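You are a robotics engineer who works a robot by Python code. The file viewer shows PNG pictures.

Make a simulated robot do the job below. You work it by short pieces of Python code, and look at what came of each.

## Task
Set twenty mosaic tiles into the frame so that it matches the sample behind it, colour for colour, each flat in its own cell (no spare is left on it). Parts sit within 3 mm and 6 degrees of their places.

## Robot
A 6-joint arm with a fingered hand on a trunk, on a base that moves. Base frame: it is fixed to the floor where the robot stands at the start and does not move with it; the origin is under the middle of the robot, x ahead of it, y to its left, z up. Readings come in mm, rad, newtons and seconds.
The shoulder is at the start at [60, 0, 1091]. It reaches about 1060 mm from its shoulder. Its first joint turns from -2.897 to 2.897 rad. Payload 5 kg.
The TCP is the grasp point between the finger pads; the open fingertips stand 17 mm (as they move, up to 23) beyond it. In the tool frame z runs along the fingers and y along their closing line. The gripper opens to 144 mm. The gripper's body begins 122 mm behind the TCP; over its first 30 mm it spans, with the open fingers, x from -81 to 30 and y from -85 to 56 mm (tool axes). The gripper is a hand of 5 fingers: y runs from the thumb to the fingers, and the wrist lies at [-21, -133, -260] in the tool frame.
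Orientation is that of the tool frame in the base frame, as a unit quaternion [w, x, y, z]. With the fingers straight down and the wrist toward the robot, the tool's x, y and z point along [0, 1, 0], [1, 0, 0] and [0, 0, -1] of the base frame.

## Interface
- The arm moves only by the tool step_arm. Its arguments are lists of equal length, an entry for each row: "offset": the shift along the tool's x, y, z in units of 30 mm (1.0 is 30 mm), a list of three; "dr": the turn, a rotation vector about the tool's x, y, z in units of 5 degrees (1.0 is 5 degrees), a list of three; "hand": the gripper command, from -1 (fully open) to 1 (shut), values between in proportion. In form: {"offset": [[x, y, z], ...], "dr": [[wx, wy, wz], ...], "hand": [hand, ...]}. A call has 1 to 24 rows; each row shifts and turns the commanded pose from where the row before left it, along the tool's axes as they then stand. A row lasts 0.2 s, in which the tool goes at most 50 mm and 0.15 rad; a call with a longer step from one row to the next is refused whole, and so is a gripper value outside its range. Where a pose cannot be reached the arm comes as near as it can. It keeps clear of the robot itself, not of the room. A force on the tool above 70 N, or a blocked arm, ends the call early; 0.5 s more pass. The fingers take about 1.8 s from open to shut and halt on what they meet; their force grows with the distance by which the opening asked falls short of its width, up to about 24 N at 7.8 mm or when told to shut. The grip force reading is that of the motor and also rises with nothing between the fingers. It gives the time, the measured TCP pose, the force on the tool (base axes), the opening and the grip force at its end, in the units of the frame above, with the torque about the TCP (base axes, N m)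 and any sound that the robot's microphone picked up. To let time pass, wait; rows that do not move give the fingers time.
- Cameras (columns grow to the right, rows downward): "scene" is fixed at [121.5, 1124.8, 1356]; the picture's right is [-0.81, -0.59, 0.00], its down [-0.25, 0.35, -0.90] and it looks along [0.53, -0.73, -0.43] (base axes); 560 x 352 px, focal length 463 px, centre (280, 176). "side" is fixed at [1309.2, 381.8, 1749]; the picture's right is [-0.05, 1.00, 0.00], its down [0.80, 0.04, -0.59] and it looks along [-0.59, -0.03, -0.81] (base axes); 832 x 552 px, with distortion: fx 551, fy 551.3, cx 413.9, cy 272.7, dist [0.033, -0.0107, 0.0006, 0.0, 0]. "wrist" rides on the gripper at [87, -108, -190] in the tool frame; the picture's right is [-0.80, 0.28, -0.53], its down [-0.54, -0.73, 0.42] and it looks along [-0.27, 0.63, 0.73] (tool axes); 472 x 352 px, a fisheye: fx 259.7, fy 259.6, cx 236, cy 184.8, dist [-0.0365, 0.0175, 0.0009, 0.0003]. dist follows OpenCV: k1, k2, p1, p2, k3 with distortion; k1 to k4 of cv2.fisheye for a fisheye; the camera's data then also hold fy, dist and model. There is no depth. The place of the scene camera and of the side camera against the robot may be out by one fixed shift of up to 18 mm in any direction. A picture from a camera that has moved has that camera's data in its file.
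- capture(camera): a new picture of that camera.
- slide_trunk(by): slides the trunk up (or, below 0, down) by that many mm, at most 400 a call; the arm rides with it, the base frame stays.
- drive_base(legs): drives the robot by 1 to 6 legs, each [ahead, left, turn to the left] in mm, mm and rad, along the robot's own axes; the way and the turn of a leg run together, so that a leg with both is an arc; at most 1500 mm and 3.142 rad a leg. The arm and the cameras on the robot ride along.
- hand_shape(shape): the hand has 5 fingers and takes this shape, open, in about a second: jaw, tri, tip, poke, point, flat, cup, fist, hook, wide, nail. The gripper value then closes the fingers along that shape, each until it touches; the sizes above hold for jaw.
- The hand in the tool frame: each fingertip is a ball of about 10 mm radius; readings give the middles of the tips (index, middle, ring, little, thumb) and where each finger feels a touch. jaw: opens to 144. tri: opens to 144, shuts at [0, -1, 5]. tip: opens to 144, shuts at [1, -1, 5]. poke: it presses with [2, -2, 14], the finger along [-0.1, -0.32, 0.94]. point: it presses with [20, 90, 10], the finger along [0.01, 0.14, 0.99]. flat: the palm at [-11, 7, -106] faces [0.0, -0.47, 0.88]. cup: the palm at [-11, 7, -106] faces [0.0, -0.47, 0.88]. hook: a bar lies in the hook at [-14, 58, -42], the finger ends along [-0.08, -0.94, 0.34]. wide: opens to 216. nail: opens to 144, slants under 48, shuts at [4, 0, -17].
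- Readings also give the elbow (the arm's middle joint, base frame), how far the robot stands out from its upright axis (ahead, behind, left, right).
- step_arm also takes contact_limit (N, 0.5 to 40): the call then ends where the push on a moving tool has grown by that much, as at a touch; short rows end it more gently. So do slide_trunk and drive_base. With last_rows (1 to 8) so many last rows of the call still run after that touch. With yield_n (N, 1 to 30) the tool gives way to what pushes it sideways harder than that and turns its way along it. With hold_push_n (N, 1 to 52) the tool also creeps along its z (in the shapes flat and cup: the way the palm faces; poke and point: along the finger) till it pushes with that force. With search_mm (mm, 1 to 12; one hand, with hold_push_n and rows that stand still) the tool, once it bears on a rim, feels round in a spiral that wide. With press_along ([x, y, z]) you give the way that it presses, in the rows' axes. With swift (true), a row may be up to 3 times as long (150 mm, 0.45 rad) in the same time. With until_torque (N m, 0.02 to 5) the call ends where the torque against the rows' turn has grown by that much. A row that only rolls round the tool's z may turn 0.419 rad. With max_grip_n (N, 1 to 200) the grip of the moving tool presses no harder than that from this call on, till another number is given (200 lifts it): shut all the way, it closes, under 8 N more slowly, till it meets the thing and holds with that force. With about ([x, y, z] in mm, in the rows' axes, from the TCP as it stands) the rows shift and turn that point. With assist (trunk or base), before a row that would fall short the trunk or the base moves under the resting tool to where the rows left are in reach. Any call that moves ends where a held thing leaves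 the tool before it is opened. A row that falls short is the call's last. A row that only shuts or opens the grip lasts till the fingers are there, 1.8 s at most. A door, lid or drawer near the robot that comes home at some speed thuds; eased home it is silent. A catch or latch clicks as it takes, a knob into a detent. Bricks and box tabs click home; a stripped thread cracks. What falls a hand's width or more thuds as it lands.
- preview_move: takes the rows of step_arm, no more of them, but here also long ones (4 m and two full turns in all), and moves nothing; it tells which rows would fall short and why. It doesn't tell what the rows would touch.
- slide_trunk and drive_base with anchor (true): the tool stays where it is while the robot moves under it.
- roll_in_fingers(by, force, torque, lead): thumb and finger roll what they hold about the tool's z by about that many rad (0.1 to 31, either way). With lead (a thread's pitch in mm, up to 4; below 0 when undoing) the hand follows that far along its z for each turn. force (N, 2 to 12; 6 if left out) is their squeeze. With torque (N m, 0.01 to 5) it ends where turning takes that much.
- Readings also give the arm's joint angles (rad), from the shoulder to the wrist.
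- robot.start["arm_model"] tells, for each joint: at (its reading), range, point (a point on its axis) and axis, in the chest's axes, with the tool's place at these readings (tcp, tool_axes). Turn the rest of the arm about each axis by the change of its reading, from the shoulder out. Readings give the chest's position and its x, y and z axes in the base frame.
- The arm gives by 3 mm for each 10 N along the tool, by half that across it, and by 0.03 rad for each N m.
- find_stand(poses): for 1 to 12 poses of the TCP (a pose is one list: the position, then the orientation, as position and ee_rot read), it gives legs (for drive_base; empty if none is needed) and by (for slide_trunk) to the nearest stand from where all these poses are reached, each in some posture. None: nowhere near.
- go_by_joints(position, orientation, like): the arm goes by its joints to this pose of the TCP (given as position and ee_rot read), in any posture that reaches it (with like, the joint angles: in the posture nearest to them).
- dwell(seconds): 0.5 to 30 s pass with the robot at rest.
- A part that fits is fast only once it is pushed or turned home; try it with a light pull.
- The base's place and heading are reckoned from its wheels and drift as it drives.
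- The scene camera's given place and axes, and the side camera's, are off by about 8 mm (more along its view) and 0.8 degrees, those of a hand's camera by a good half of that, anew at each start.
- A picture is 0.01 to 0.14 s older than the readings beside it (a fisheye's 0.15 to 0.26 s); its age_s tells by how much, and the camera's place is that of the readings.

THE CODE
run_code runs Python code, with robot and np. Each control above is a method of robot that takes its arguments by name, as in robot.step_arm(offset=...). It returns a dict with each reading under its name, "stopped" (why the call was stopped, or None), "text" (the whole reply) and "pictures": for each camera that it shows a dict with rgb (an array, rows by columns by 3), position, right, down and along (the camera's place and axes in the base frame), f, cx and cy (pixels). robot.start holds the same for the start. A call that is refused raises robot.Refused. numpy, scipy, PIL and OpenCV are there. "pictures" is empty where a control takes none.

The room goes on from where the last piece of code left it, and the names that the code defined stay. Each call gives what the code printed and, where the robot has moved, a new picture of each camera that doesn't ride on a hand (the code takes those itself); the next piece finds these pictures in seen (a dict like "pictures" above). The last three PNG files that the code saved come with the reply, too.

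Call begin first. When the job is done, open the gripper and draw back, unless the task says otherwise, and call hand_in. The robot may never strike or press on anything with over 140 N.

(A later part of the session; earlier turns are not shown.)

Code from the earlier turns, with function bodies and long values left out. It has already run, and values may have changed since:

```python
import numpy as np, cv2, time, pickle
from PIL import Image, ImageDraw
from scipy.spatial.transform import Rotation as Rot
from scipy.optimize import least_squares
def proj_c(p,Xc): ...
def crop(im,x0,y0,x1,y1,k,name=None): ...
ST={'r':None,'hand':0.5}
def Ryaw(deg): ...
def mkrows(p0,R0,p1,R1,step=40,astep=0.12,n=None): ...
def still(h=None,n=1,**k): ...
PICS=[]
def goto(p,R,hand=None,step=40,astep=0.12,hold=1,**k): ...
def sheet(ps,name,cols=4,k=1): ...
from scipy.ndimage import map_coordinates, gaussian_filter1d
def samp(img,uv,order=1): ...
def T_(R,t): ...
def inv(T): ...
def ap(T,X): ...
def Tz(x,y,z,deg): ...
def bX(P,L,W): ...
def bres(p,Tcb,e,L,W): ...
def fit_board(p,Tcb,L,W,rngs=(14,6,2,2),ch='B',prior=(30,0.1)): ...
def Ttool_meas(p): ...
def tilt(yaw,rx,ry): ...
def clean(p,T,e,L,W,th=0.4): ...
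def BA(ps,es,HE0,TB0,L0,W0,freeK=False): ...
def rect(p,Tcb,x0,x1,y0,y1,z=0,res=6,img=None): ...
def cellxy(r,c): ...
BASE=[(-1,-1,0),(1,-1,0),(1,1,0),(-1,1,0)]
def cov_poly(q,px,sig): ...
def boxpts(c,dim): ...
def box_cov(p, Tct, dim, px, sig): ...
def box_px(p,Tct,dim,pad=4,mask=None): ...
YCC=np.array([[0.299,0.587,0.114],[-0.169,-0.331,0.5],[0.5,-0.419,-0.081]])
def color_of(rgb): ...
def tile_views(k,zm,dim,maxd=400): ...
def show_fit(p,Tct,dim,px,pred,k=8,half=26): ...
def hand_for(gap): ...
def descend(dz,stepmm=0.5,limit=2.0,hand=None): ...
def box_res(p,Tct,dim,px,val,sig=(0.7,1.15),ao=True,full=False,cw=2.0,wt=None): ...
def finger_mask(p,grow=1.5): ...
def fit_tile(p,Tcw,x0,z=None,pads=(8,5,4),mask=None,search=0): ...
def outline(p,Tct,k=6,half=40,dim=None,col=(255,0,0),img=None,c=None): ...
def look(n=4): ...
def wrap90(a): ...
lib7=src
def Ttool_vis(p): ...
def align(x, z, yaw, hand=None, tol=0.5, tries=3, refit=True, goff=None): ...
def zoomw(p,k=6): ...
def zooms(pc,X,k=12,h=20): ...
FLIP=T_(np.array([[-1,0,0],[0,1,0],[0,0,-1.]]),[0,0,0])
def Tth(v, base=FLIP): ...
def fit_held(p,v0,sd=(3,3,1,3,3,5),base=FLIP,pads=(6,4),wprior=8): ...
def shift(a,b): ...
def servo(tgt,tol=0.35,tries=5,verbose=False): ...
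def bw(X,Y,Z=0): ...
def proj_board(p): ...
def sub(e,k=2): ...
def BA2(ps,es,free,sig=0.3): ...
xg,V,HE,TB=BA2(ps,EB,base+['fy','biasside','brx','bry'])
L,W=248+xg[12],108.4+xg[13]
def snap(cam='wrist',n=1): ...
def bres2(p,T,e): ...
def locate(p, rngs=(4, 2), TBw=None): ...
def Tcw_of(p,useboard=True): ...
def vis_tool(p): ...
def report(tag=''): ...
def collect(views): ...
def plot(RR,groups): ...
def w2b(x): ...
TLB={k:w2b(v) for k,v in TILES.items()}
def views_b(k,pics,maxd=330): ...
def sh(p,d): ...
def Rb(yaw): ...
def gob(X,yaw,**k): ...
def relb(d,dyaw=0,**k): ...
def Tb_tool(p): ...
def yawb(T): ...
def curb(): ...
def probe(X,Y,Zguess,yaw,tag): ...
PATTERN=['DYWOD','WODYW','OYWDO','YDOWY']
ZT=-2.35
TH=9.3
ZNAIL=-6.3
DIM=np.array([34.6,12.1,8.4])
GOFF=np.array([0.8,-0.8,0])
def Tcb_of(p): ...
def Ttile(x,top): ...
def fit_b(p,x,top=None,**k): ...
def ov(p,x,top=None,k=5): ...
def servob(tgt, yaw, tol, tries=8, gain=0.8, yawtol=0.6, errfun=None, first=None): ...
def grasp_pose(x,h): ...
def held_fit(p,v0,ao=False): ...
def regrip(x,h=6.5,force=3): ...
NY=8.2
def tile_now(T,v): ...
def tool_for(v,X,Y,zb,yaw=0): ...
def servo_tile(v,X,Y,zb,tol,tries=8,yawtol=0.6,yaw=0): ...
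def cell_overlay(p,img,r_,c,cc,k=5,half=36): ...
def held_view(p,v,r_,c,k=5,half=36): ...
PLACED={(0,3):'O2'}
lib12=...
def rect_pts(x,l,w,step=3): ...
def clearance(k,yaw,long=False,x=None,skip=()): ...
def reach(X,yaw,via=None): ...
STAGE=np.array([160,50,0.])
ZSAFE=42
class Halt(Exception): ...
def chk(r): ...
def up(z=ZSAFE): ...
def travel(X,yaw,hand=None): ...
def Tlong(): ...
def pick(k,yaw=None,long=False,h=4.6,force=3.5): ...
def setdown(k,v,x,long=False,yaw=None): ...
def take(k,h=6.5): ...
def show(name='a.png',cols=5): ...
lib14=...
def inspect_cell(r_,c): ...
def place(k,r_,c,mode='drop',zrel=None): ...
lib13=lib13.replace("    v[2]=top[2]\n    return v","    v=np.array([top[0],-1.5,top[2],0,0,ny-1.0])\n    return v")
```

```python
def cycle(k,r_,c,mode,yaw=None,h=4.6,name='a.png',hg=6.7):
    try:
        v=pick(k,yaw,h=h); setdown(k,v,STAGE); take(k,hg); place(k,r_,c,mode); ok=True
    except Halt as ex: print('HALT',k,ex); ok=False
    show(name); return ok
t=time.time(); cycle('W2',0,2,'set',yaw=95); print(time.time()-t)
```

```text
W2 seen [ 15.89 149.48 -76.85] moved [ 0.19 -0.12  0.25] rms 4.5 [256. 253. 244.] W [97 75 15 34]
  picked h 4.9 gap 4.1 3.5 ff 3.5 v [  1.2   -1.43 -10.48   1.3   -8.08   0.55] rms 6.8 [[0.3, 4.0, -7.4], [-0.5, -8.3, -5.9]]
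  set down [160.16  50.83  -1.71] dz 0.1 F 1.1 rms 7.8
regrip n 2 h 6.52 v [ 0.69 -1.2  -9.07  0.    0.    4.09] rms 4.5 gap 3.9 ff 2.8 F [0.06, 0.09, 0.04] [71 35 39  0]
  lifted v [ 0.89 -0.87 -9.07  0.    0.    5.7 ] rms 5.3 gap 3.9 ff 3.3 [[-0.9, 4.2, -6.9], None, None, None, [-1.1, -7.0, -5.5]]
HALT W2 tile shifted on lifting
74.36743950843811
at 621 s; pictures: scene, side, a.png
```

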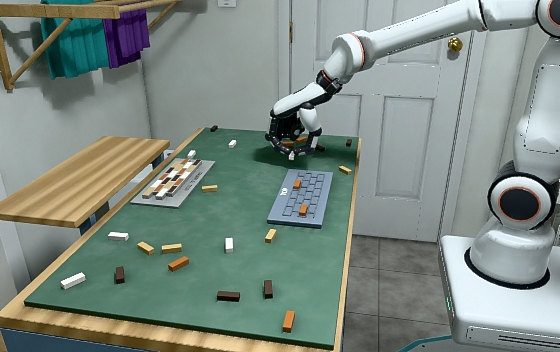

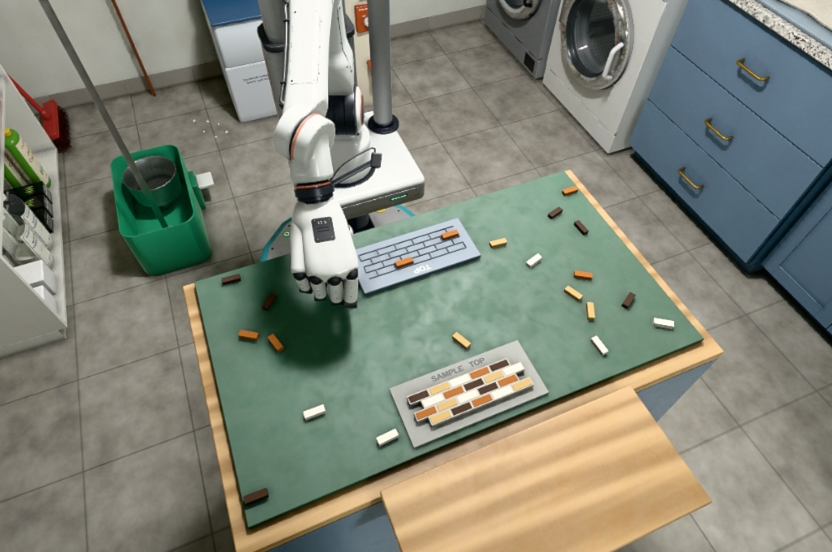

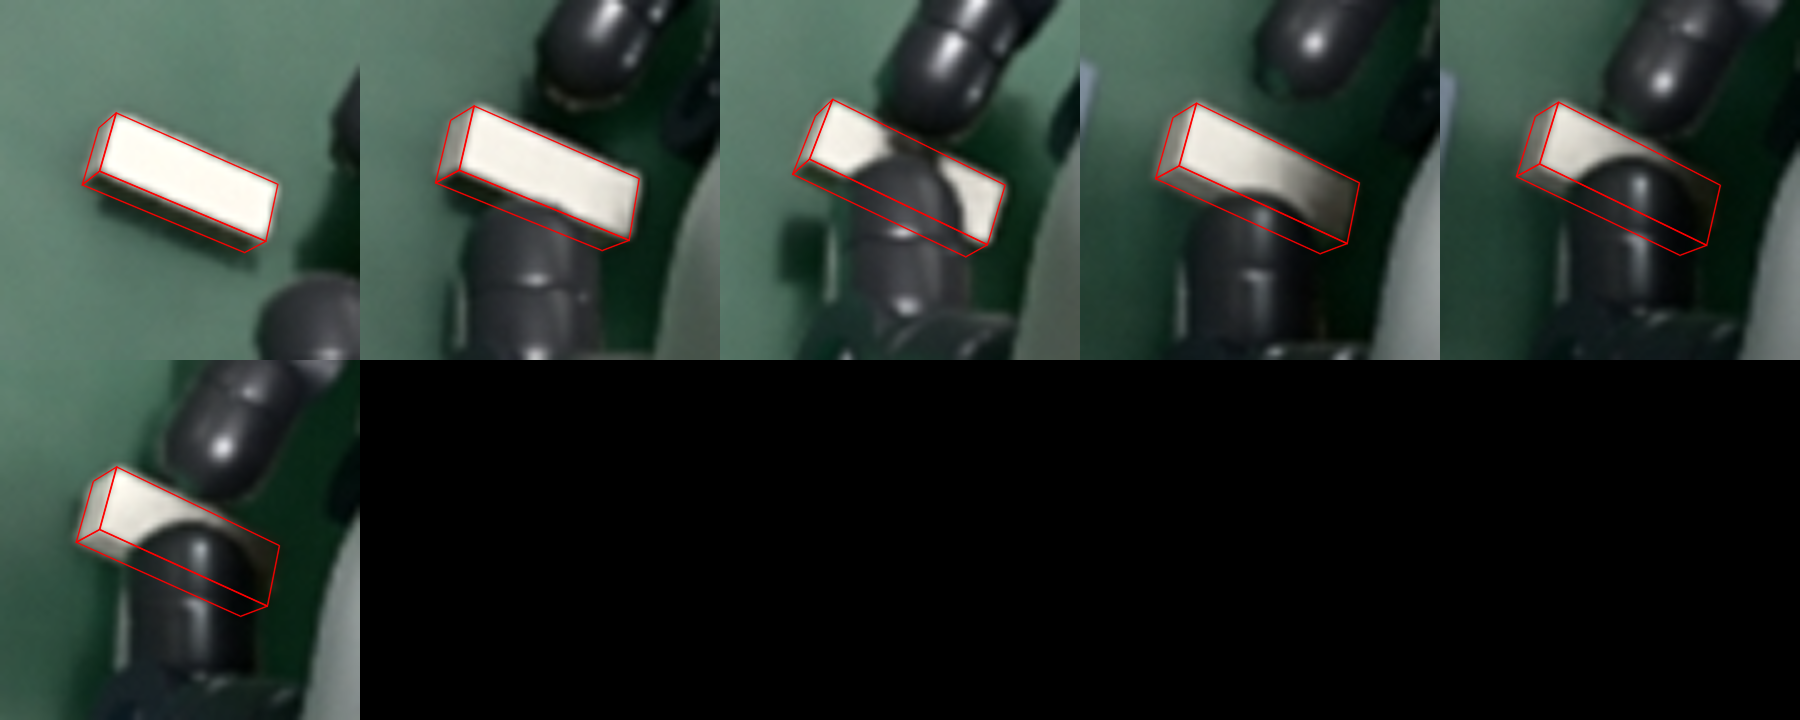

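```python
lib15=r'''
CDIM={'W':(34.9,12.5),'Y':(34.8,12.2),'O':(34.4,12.1),'D':(34.3,11.9)}
def setcol(c): DIM[:2]=CDIM[c]
def box_res(p,Tct,dim,px,val,sig=(0.7,1.15),ao=True,full=False,cw=2.0,wt=None):
    v=val@YCC.T; qb=proj_c(p,ap(Tct,boxpts(BASE,dim)))
    e=proj_c(p,ap(Tct,[[-dim[0]/2,0,dim[2]/2],[dim[0]/2,0,dim[2]/2]])); ax=e[1]-e[0]; ln=np.linalg.norm(ax); ax=ax/ln
    a=(px-e.mean(0))@ax/(ln/2); b=(px-e.mean(0))@np.array([-ax[1],ax[0]])/10
    B=np.exp(-0.5*((a[:,None]-np.linspace(-1.25,1.25,6))/0.36)**2); B/=B.sum(1,keepdims=True)+1e-12
    aoc=cov_poly(qb,px,2.5); P=[]; CO=[]
    w=np.ones(len(px)) if wt is None else wt
    for s_,ch in ((sig[0],[0]),(sig[1],[1,2])):
        Cv=box_cov(p,Tct,dim,px,s_); bg=np.clip(1-Cv.sum(1),0,1)[:,None]
        cols=[Cv,bg,Cv[:,:1]*B,bg*B,bg*B*b[:,None],Cv[:,:1]*b[:,None],(Cv[:,3:4]+Cv[:,4:5])*a[:,None]]
        if ao: cols+=[bg*aoc[:,None]]
        A=np.hstack(cols); Aw=A*w[:,None]; G=np.zeros((A.shape[1],)*2)
        for k in range(1,5):
            g=np.zeros(A.shape[1]); g[k]=1; g[0]=-0.45; G+=0.1*np.outer(g,g)
        G[np.arange(6,A.shape[1]),np.arange(6,A.shape[1])]+=0.03
        co=np.linalg.solve(Aw.T@Aw+G+1e-6*np.eye(len(G)),Aw.T@(v[:,ch]*w[:,None])); P.append(A@co)
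        co=co.copy(); co[0]+=co[6:12][1:5].mean(0); CO.append(co)
    P=np.hstack(P); r=(P-v)*[1,cw,cw]*w[:,None]
    if full: return r,P@np.linalg.inv(YCC).T,np.hstack(CO)@np.linalg.inv(YCC).T
    return r.ravel()
'''
open('lib15.py','w').write(lib15); box_res_simple=box_res; exec(lib15)
# the coarse search keeps the stiff model
src=lib7[lib7.index('def fit_tile'):lib7.index('def outline')].replace("c=(box_res(p,","c=(box_res_simple(p,"); exec(src)
setcol('W'); v0=np.array([0.8,-1.0,-9.07,0,0,5.0]); ims=[]
print('old pics',[np.round(held_fit(p,v0)[0][[0,1,5]],2) for p in PICS[-2:]])
for X_,Y_,yw in [(175,50,5),(175,50,20),(175,50,35),(175,50,55),(175,70,75),(215,50,20)]:
    gob([X_,Y_,45],yw); p=look(4); v1,inf=held_fit(p,v0); v6=fit_held(p,v0,sd=(5,5,.01,10,10,10))[0]
    print(yw,v1[[0,1,5]],'%.1f'%inf['rms'],v6); ims.append(outline(p,inv(HE)@Tth(v1),k=5,half=36))
sheet(ims,'a.png',3); Image.fromarray(inf['img']).save('b.png')
```

```text
old pics [array([ 0.76, -0.78,  6.38]), array([ 0.72, -0.86,  6.03])]
5 [ 0.69 -0.66  7.3 ] 4.1 [ 0.73 -0.9  -9.07  4.15 -0.24  7.05]
20 [ 0.69 -0.71  7.71] 4.1 [ 0.72 -0.84 -9.07  2.7  -0.32  7.4 ]
35 [ 0.7  -0.62  7.68] 4.0 [ 0.75 -0.65 -9.07  0.63 -0.68  7.39]
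55 [ 0.69 -0.56  7.43] 4.1 [ 0.82 -0.57 -9.07 -0.54 -1.61  6.89]
75 [ 0.73 -0.56  7.26] 3.9 [ 0.86 -0.56 -9.07 -0.59 -2.05  6.52]
20 [ 0.7  -0.72  7.99] 3.9 [ 0.78 -0.83 -9.07  2.22 -0.99  7.46]
at 635 s; pictures: scene, side, a.png, b.png
```

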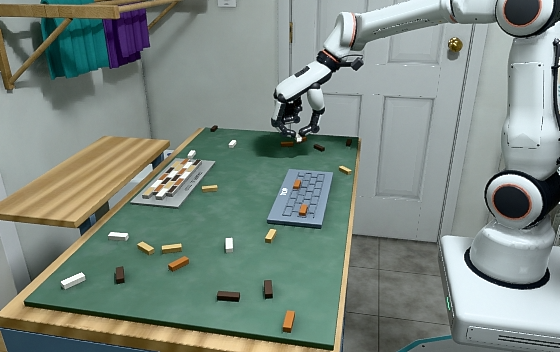

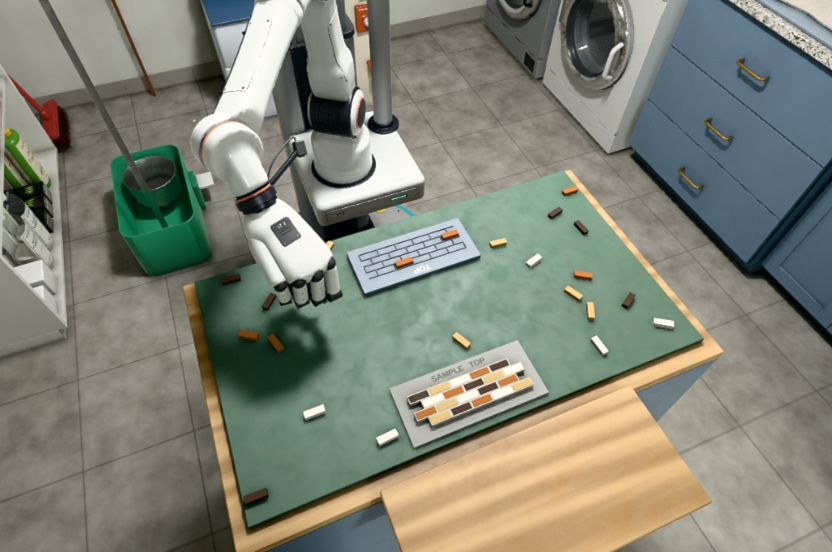

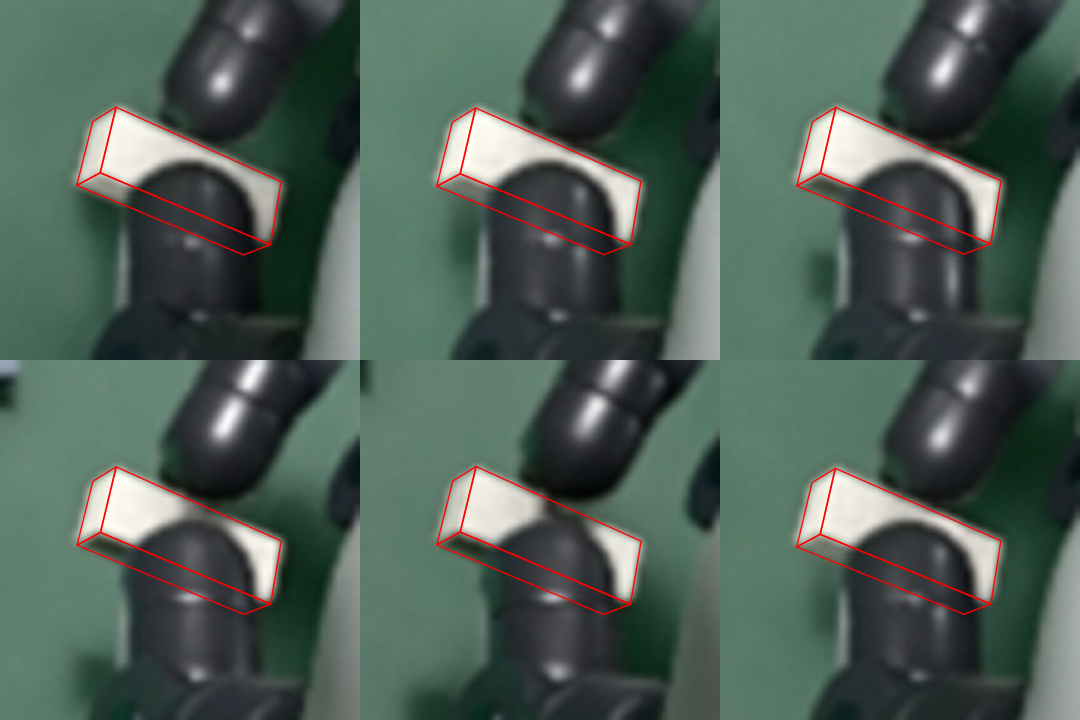

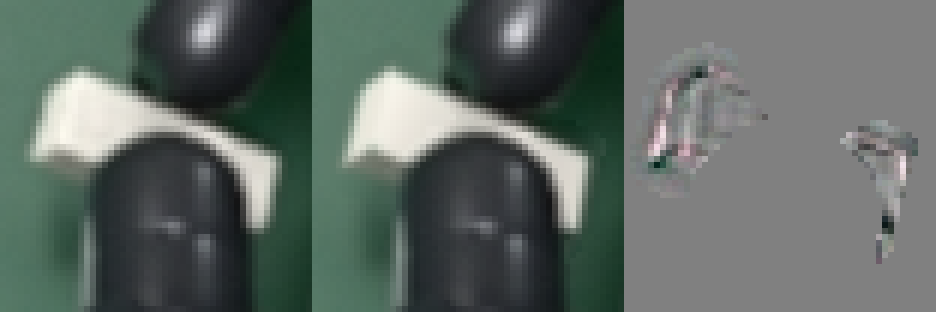

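```python
for p in PICS[-5:-2]:
    m=finger_mask(p); D=box_px(p,inv(HE)@Tth(v1),DIM,4,m)
    def f(z):
        dim=z[3:6]; T=T_(np.eye(3),[z[0],z[1],-9.07])@FLIP@Tz(0,0,-dim[2],z[2]); return box_res(p,inv(HE)@T,dim,*D,ao=False)
    print(least_squares(f,np.r_[0.7,-.6,7.6,DIM],loss='soft_l1',f_scale=10).x)
DIM[2]=9.0
STAGE=np.array([165,50,28.])
lib16=r'''
def take(k,h=6.7):
    setcol(k[0]); v,v2,p1,p2,x=regrip(TLB[k],h); ST['ims']+=[ov(p1,x)]
    r=ST['r']
    if r['finger_force']<1.5 or r['finger_gap']<1.5: raise Halt('no tile in hand')
    chk(gob([170,50,40],32)); p3=look(4); v3,inf=held_fit(p3,v2); print('  lit v',v3,'rms %.1f'%inf['rms'],np.round(inf['top']),color_of(inf['top']))
    ST['ims'].append(outline(p3,inv(HE)@Tth(v3),k=5,half=36))
    ST['v']=0.5*(v2+v3); ST['pheld']=p3
    if np.abs(v3[:2]-v[:2]).max()>0.7 or abs(v3[5]-v[5])>1.8 or abs(v3[5]-v2[5])>1.2: raise Halt('tile shifted on lifting')
    return ST['v']
def cycle(k,r_,c,mode,yaw=None,h=4.6,name='a.png',hg=6.7):
    setcol(k[0])
    try:
        v=pick(k,yaw,h=h); setdown(k,v,STAGE); take(k,hg); place(k,r_,c,mode); ok=True
    except Halt as ex: print('HALT',k,ex); ok=False
    sheet([cv2.resize(i,(270,270),interpolation=cv2.INTER_AREA) for i in ST['ims']],name,5); return ok
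'''
open('lib16.py','w').write(lib16); exec(lib16)
NY=7.6
vs=[held_fit(p,v0)[0] for p in PICS[-5:-2]]; ST['v']=np.mean(vs,0); print(ST['v'])
ST['ims']=[]
try: place('W2',0,2,'set')
except Halt as ex: print('HALT',ex)
show(cols=3)
```

```text
[ 0.55 -0.59  7.81 34.91 12.32  9.13]
[ 0.61 -0.5   7.97 34.9  12.19  8.97]
[ 0.63 -0.45  7.97 35.09 12.08  8.66]
[ 0.59 -0.58 -9.07  0.   -0.    7.57]
  release at [-0.47  0.36  0.05] yaw 0.15 tries 1 4 F [0.59, -1.8, 1.32] gap 3.8 ff 3.3 [43 91  5 41] 0.14
  cell (0, 2) off [-0.27  0.19  0.07] rms 4.6 W [83 65 16 14]
at 662 s; pictures: scene, side, a.png
```

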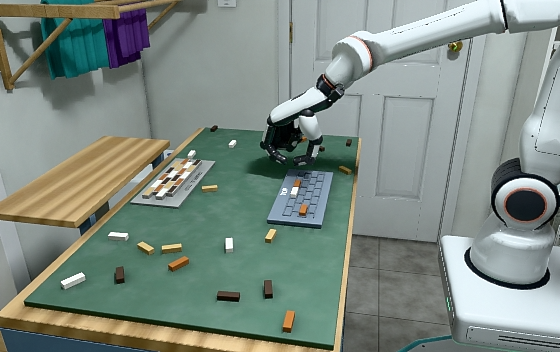

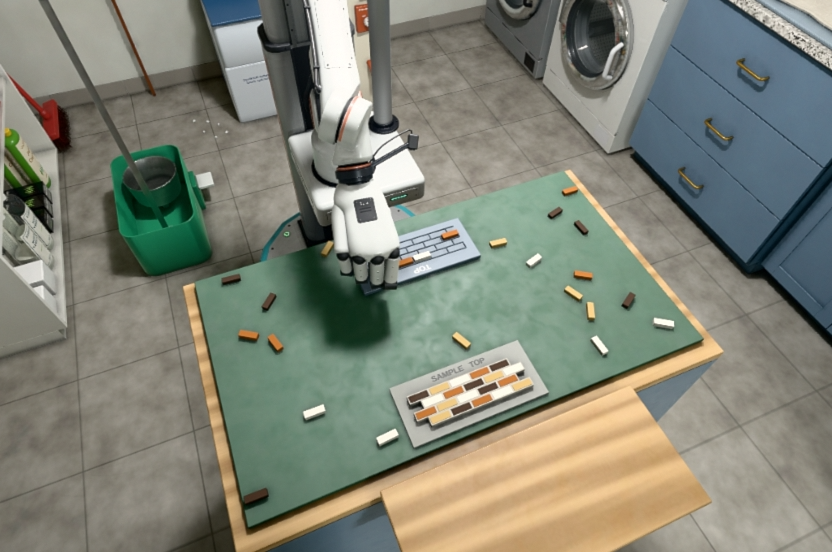

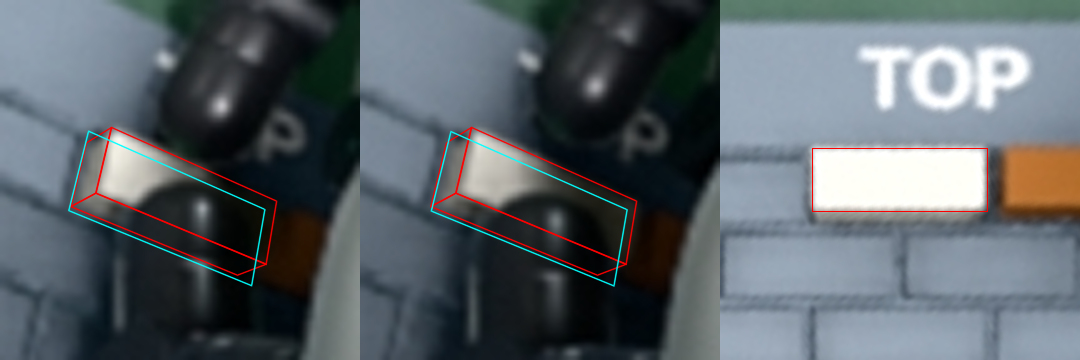

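```python
cycle('Y1',0,1,'set') and cycle('W3',2,2,'set',name='b.png')
```

```text
Y1 seen [-171.98   36.55   -4.66] moved [1.92 0.35 0.44] rms 2.0 [141. 118.  68.] Y [ 1 56  0  3]
  picked h 3.4 gap 7.2 7.2 ff 3.4 v [  0.8   -0.22 -11.44   5.44  -0.2    7.34] rms 2.2 [[0.4, 6.1, -7.4], [-2.3, -6.4, -7.8]]
  set down [161.71  51.02  26.48] dz -0.6 F 2.8 rms 2.7
regrip n 8 h 6.66 v [ 0.18 -0.54 -8.95  0.    0.    8.72] rms 3.1 gap 5.4 ff 3.0 F [0.03, -0.02, 0.1] [90 57 41 22]
  lifted v [ 0.08 -0.54 -8.95  0.   -0.    8.8 ] rms 3.5 gap 5.4 ff 2.9 [[-1.5, 5.6, -7.4], None, None, None, [-2.3, -7.1, -6.6]]
  lit v [ 0.28 -0.34 -8.95  0.   -0.    6.38] rms 3.1 [170. 141.  93.] Y
HALT Y1 tile shifted on lifting
at 720 s; pictures: scene, side, a.png
```

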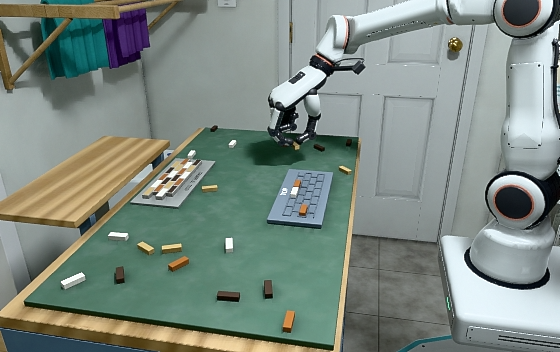

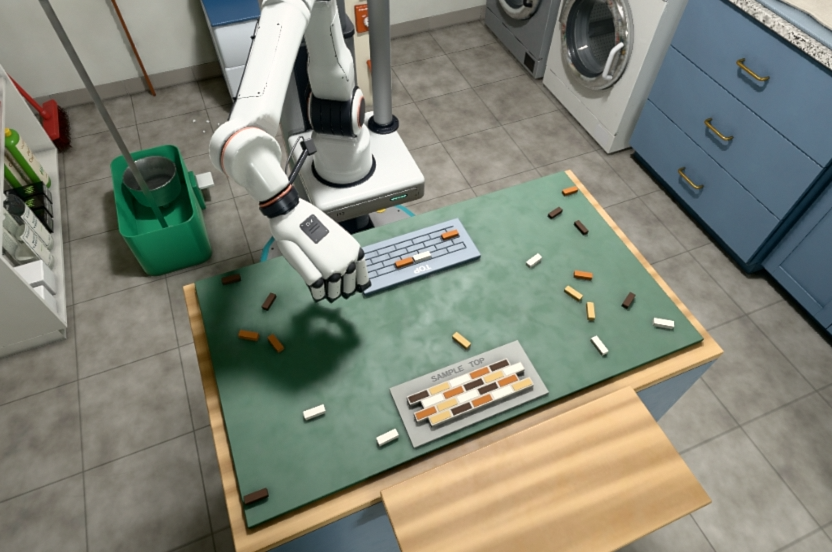

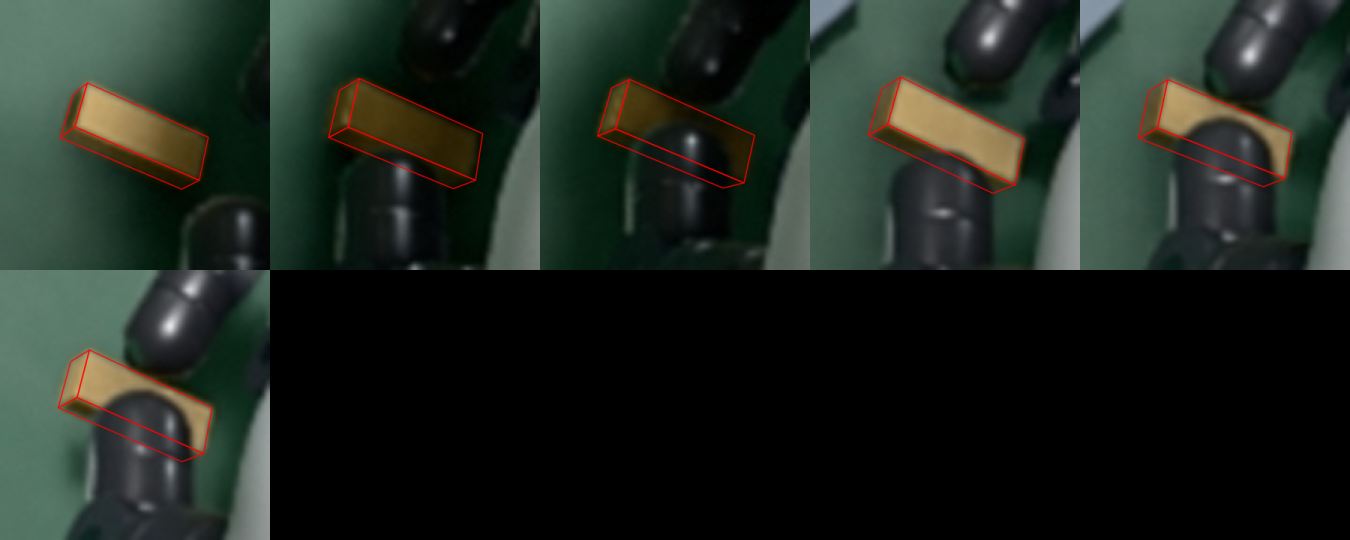

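```python
v0=ST['v'].copy(); pp=PICS[-3:]
for X_,Y_,Z_,yw in [(165,50,18,20),(170,50,40,32),(200,70,40,45),(170,50,30,10)]:
    gob([X_,Y_,Z_],yw); pp.append(look(4))
ims=[]
for p in pp:
    v1,inf=held_fit(p,v0); print(p['id'],v1[[0,1,5]],'%.1f'%inf['rms'],fit_held(p,v0,sd=(5,5,.01,10,10,10))[0],p['gap'],p['tips'][0],p['tips'][4])
    ims.append(np.array(crop(p['rgb'],205,212,260,262,8)))
sheet(ims,'a.png',4)
```

```text
329 [ 0.18 -0.55  8.67] 3.1 [ 0.19 -0.55 -8.94  0.13 -0.49  8.44] 5.4 [4.9, 12.4, -15.9] [3.2, -16.1, -17.6]
330 [ 0.08 -0.54  8.8 ] 3.5 [ 0.1  -0.61 -8.94  1.34 -0.42  8.53] 5.4 [4.9, 12.4, -15.9] [3.2, -16.1, -17.6]
331 [ 0.28 -0.34  6.38] 3.1 [ 0.29 -0.47 -8.94  3.15 -0.52  5.95] 5.3 [4.9, 12.4, -15.9] [2.9, -14.8, -17.6]
332 [ 0.44 -0.44  6.41] 3.8 [ 0.46 -0.57 -8.94  3.25 -0.72  5.89] 5.3 [4.9, 12.4, -15.9] [2.9, -14.8, -17.6]
333 [ 0.34 -0.32  6.32] 3.3 [ 0.39 -0.45 -8.94  2.83 -1.12  5.67] 5.3 [4.9, 12.4, -15.9] [2.9, -14.8, -17.6]
334 [ 0.34 -0.19  5.97] 3.5 [ 0.41 -0.33 -8.94  2.79 -1.14  5.41] 5.3 [4.9, 12.4, -15.9] [4.1, -14.5, -18.0]
335 [ 0.35 -0.42  6.49] 3.6 [ 0.48 -0.61 -8.94  3.83 -1.96  5.54] 5.3 [4.9, 12.4, -15.9] [4.1, -14.5, -18.0]
at 728 s; pictures: scene, side, a.png
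```

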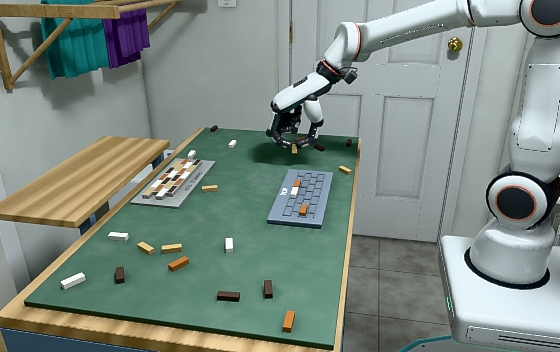

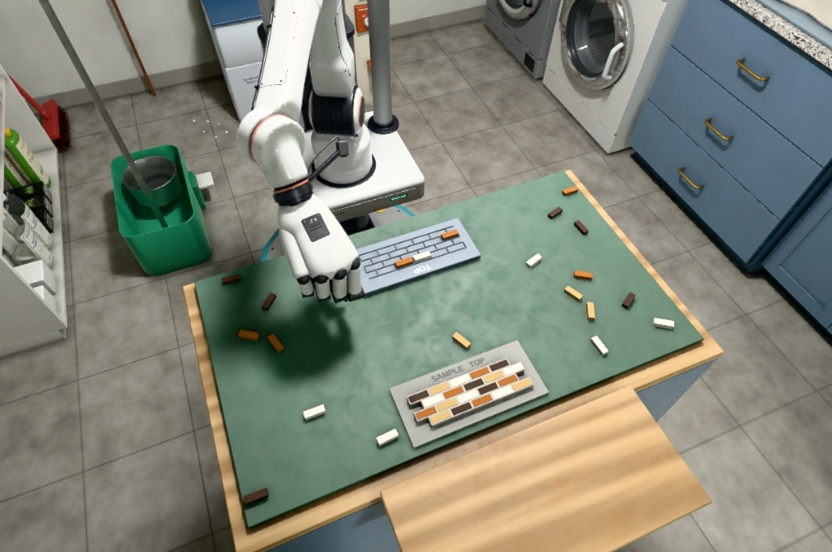

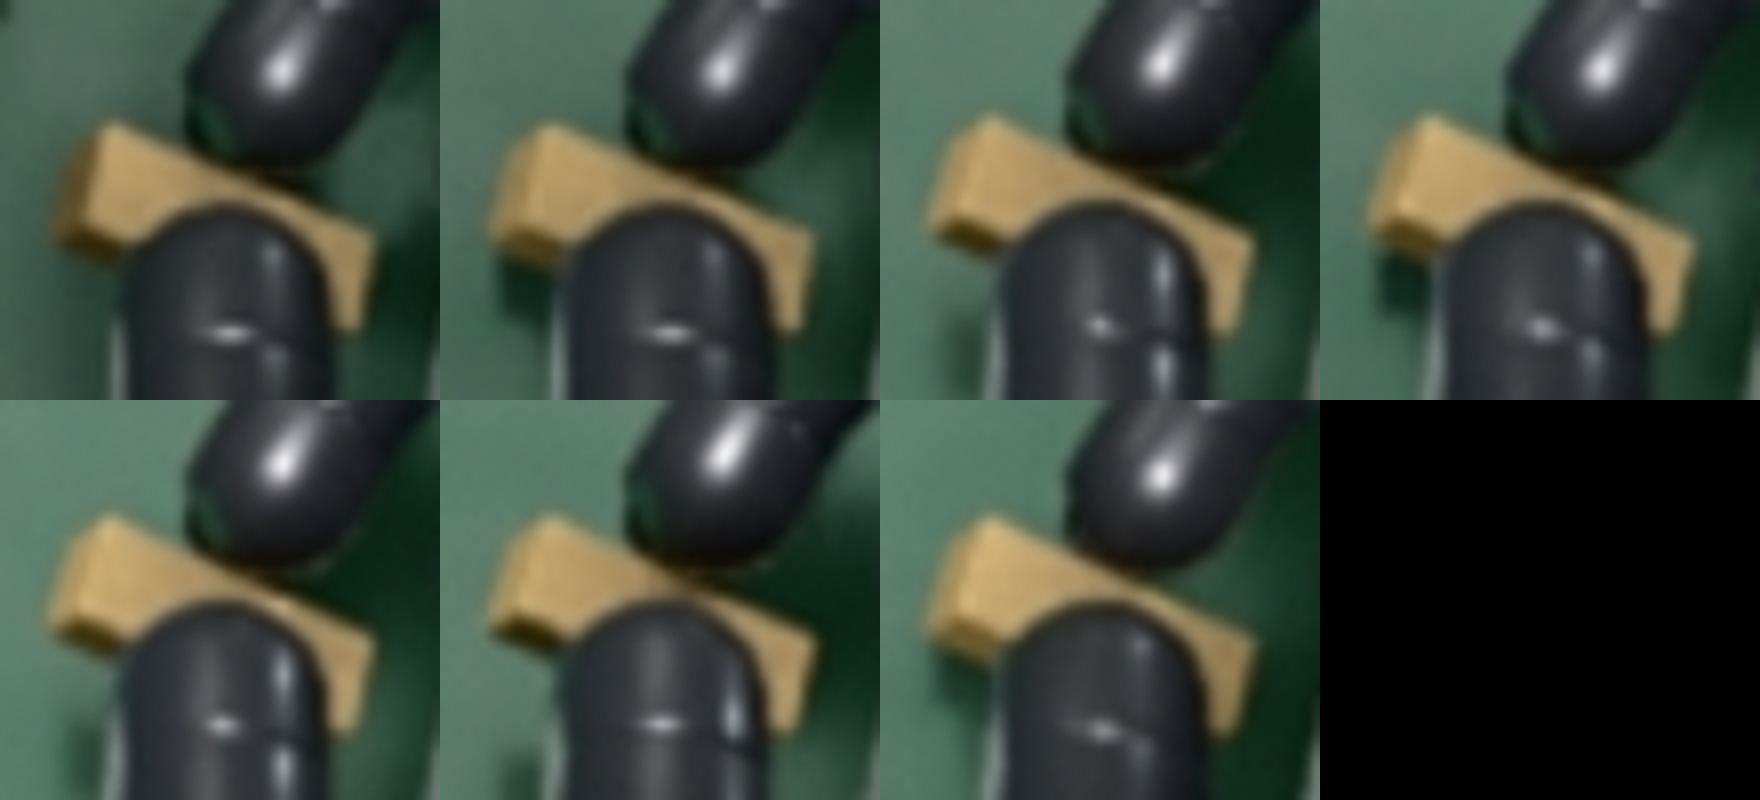

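```python
lib17=r'''
def recheck(p,v):
    return fit_held(p,v,sd=(0.05,0.03,0.01,0.01,0.01,10),pads=(3,2))[0]
def take(k,h=6.7):
    setcol(k[0]); v,v2,p1,p2,x=regrip(TLB[k],h,force=3.5); ST['ims']+=[ov(p1,x)]
    r=ST['r']
    if r['finger_force']<1.5 or r['finger_gap']<1.5: raise Halt('no tile in hand')
    last=v2
    for X_,Y_,yw in ((170,50,32),(160,40,15),(170,50,30),(160,40,15),(170,50,30)):
        chk(gob([X_,Y_,36],yw)); p3=look(4); v3,inf=held_fit(p3,last); print('  lit v',v3[[0,1,5]],'rms %.1f'%inf['rms'],color_of(inf['top']))
        same=np.abs(v3[:2]-last[:2]).max()<0.3 and abs(v3[5]-last[5])<0.8
        ST['v']=0.5*(last+v3); last=v3
        if same: break
    ST['ims'].append(outline(p3,inv(HE)@Tth(v3),k=5,half=36)); ST['pheld']=p3
    if not same or np.abs(v3[:2]-v[:2]).max()>0.9: raise Halt('tile shifts in the hand')
    return ST['v']
'''
open('lib17.py','w').write(lib17); exec(lib17)
lib14=lib14.replace("    chk(relb([e[0]*.5","    print('  recheck yaw %.2f -> %.2f'%(v[5],recheck(p,v)[5]),end='')\n    chk(relb([e[0]*.5").replace("    t,a=tile_now(T,v); r=ST['r']\n","    t,a=tile_now(T,v); r=ST['r']; print(' -> %.2f'%recheck(p,v)[5])\n"); exec(lib14); open('lib14.py','w').write(lib14)
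ST['v']=np.array([0.37,-0.36,-8.95,0,0,6.3]); ST['ims']=[]
try: place('Y1',0,1,'set')
except Halt as ex: print('HALT',ex)
show(cols=3)
```

```text
recheck yaw 6.30 -> 7.22 -> 5.58
  release at [-0.01 -0.04  0.24] yaw 0.23 tries 2 3 F [0.54, 0.6, 0.12] gap 5.5 ff 2.7 [27 89  6 41] 0.13
  cell (0, 1) off [-0.21 -0.09  0.23] rms 5.2 Y [68 63 11 38]
at 756 s; pictures: scene, side, a.png
```

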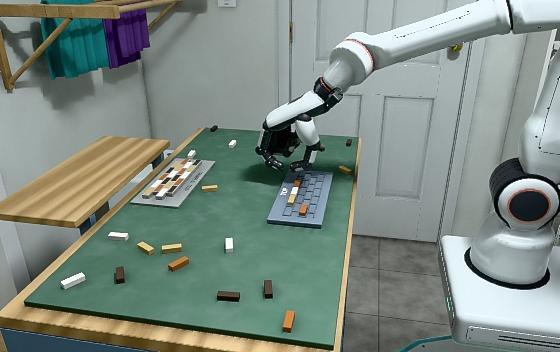

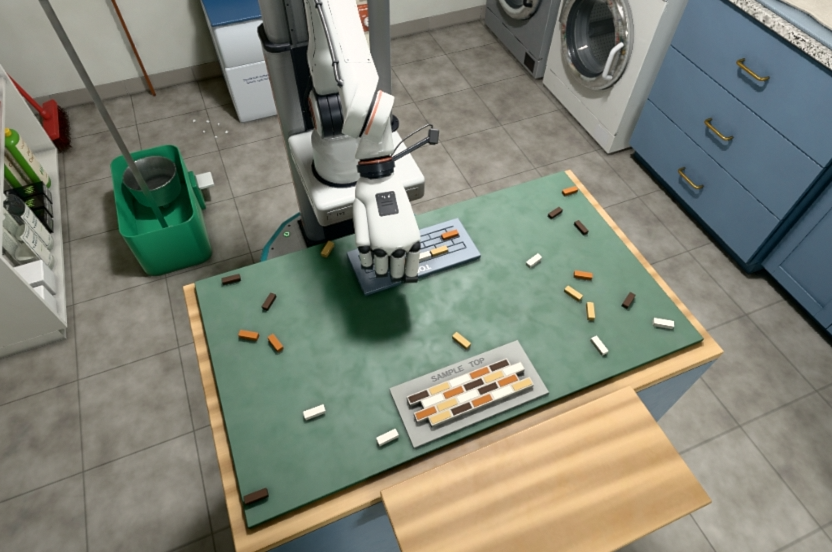

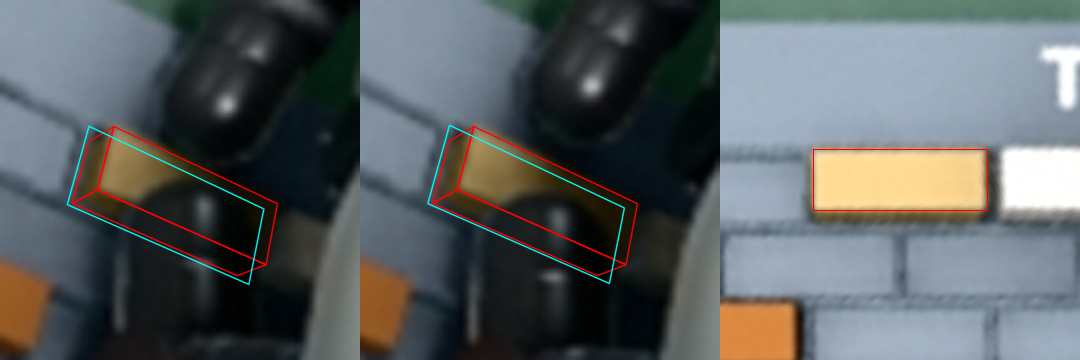

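```python
if (0,1) in PLACED: cycle('W3',2,2,'set',name='b.png')
```

```text
W3 seen [-217.33  103.62   17.3 ] moved [ 0.35 -0.4  -0.82] rms 3.1 [252. 248. 238.] W [20  0  0  8]
  picked h 4.4 gap 6.0 6.1 ff 3.7 v [ 1.65  1.3  -7.85 -3.3  -8.12  0.56] rms 3.5 [[-0.7, 6.5, -8.0], [-1.8, -6.3, -7.2]]
  set down [162.9   50.45  25.3 ] dz 1.0 F 1.3 rms 2.9
regrip n 4 h 6.39 v [ 1.21 -1.26 -9.21  0.    0.    6.65] rms 2.6 gap 4.5 ff 3.4 F [-0.4, -0.14, -0.03] [90 54 41 20]
  lifted v [ 1.12 -1.31 -9.21  0.   -0.    7.04] rms 3.9 gap 4.5 ff 3.5 [[-2.1, 4.6, -6.5], None, None, None, [-3.5, -7.6, -6.6]]
  lit v [ 1.09 -1.23  7.16] rms 3.5 W
  recheck yaw 7.10 -> 7.76 -> 8.79
  release at [-0.49  1.06  0.82] yaw 0.09 tries 1 7 F [-1.49, -2.42, 1.76] gap 4.4 ff 3.5 [42 40  0 41] 0.08
  F after opening [-2.34, -0.52, 3.38]
  cell (2, 2) off [-0.24  0.62  0.24] rms 4.2 W [78 86 14 24]
at 831 s; pictures: scene, side, b.png
```

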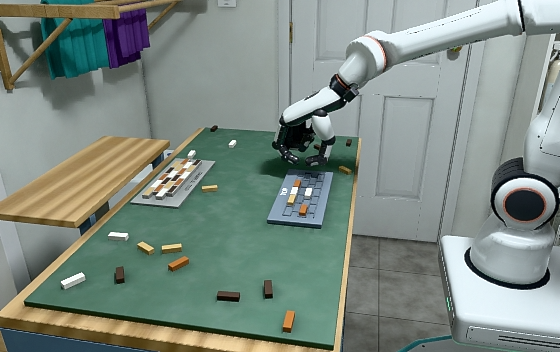

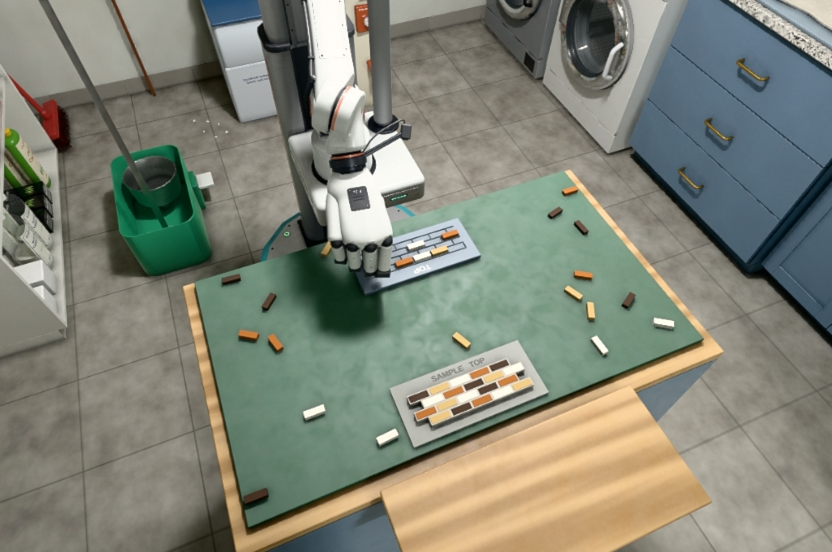

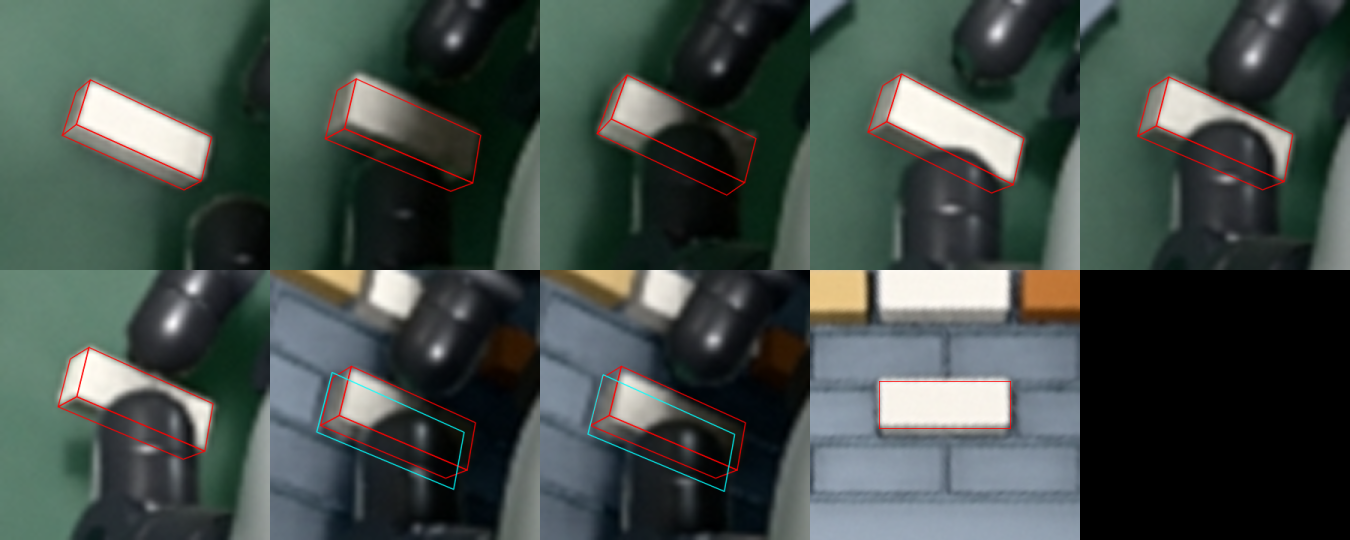

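```python
lib18=r'''
def survey(poses):
    out=[]
    for X_,Y_,Z_,R_ in poses:
        if np.isscalar(R_): travel([X_,Y_,0],R_); chk(gob([X_,Y_,Z_],R_,step=15))
        else: up(); chk(goto(ap(TB,[X_,Y_,Z_]),Rb(R_[0])@Rot.from_rotvec(np.radians([R_[1],R_[2],0])).as_matrix(),step=25))
        out.append(look(5))
    return out
def top_edges(p,Tct,col):
    # sub-pixel points on the top face's outline
    img=p['rgb'].astype(np.float32); m=finger_mask(p,4); l,w=CDIM[col]; P=[];D=[];N=[]
    for sy in (-1,1):
        for t in np.linspace(-14,14,15): P.append((t,sy*w/2,0)); D.append((1,0,0)); N.append((0,sy,0))
    for sx in (-1,1):
        for t in np.linspace(-3.5,3.5,5): P.append((sx*l/2,t,0)); D.append((0,1,0)); N.append((sx,0,0))
    P,D,N=np.array(P),np.array(D,float),np.array(N,float)
    u=proj_c(p,ap(Tct,P))
    if u.min()<8 or u[:,0].max()>463 or u[:,1].max()>343 or m[u[:,1].astype(int),u[:,0].astype(int)].any(): return None
    t=proj_c(p,ap(Tct,P+D*.5))-u; t/=np.linalg.norm(t,axis=1,keepdims=True); n=np.c_[t[:,1],-t[:,0]]; n*=np.sign((n*(proj_c(p,ap(Tct,P+N*.5))-u)).sum(1))[:,None]
    s=np.arange(-3.5,3.51,0.25); prof=samp(img,u[:,None]+n[:,None]*s[None,:,None])@YCC.T*[1,1.5,1.5]
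    ref=prof[:,:3].mean(1,keepdims=True); d=np.linalg.norm(prof-ref,axis=2); out=[]
    g=gaussian_filter1d(d,1.5,axis=1,order=1)*4
    for i in range(len(P)):
        js=[j for j in range(6,len(s)-5) if g[i,j]>=g[i,j-1] and g[i,j]>g[i,j+1] and g[i,j]>6]
        if not js: continue
        j=js[0]; dd=s[j]+0.125*(g[i,j-1]-g[i,j+1])/(g[i,j-1]-2*g[i,j]+g[i,j+1])
        out.append(np.r_[P[i],u[i]+n[i]*dd,n[i]])
    return np.array(out) if len(out)>12 else None
def Ttop(z): return T_(Rot.from_euler('xyz',z[3:6],degrees=True).as_matrix(),z[:3])
def measure(r_,c,pics):
    X,Y=cellxy(r_,c); z=np.array([X,Y,TH,0,0,0.]); col=PATTERN[r_][c]
    for it in range(3):
        E=[(p,Tcb_of(p),top_edges(p,Tcb_of(p)@Ttop(z),col)) for p in pics]; E=[e for e in E if e[2] is not None]
        if len(E)<2: return None,len(E),0
        f=lambda z: np.concatenate([((proj_c(p,ap(T@Ttop(z),e[:,:3]))-e[:,3:5])*e[:,5:7]).sum(1)+z[6] for p,T,e in E])
        so=least_squares(f,np.r_[z[:6],0],loss='soft_l1',f_scale=0.25); z=so.x
    return z[:6]-[X,Y,0,0,0,0],len(E),so.fun.std()
def table(pics,cells=None):
    out={}
    for rc in sorted(cells or PLACED):
        z,n,rms=measure(*rc,pics); out[rc]=z
        print(rc,PATTERN[rc[0]][rc[1]],'dx,dy,top,roll,pitch,yaw',z,'views',n,'rms %.2f'%rms)
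    return out
SURVEY=[(40,-10,45,-8),(140,10,45,-8),(130,90,50,0),(40,95,50,30),(-20,130,50,80),(-110,110,45,100),(-140,20,45,105)]
'''
open('lib18.py','w').write(lib18); exec(lib18)
SV=survey(SURVEY); tb=table(SV)
sheet(SV,'a.png',4)
```

```text
(0, 1) Y dx,dy,top,roll,pitch,yaw [-0.04 -0.45 10.25  0.58  0.03  0.29] views 6 rms 0.14
(0, 2) W dx,dy,top,roll,pitch,yaw [-0.17  0.31 10.45 -1.15  0.05  0.2 ] views 6 rms 0.19
(0, 3) O dx,dy,top,roll,pitch,yaw [-0.06  0.12 10.25 -1.07  0.66 -0.22] views 6 rms 0.19
(2, 0) O dx,dy,top,roll,pitch,yaw [-0.05 -0.1  10.18 -0.48  0.55  0.28] views 5 rms 0.13
(2, 2) W dx,dy,top,roll,pitch,yaw [-0.09  0.33 10.44  1.53  0.04  0.18] views 6 rms 0.18
at 855 s; pictures: scene, side, a.png
```

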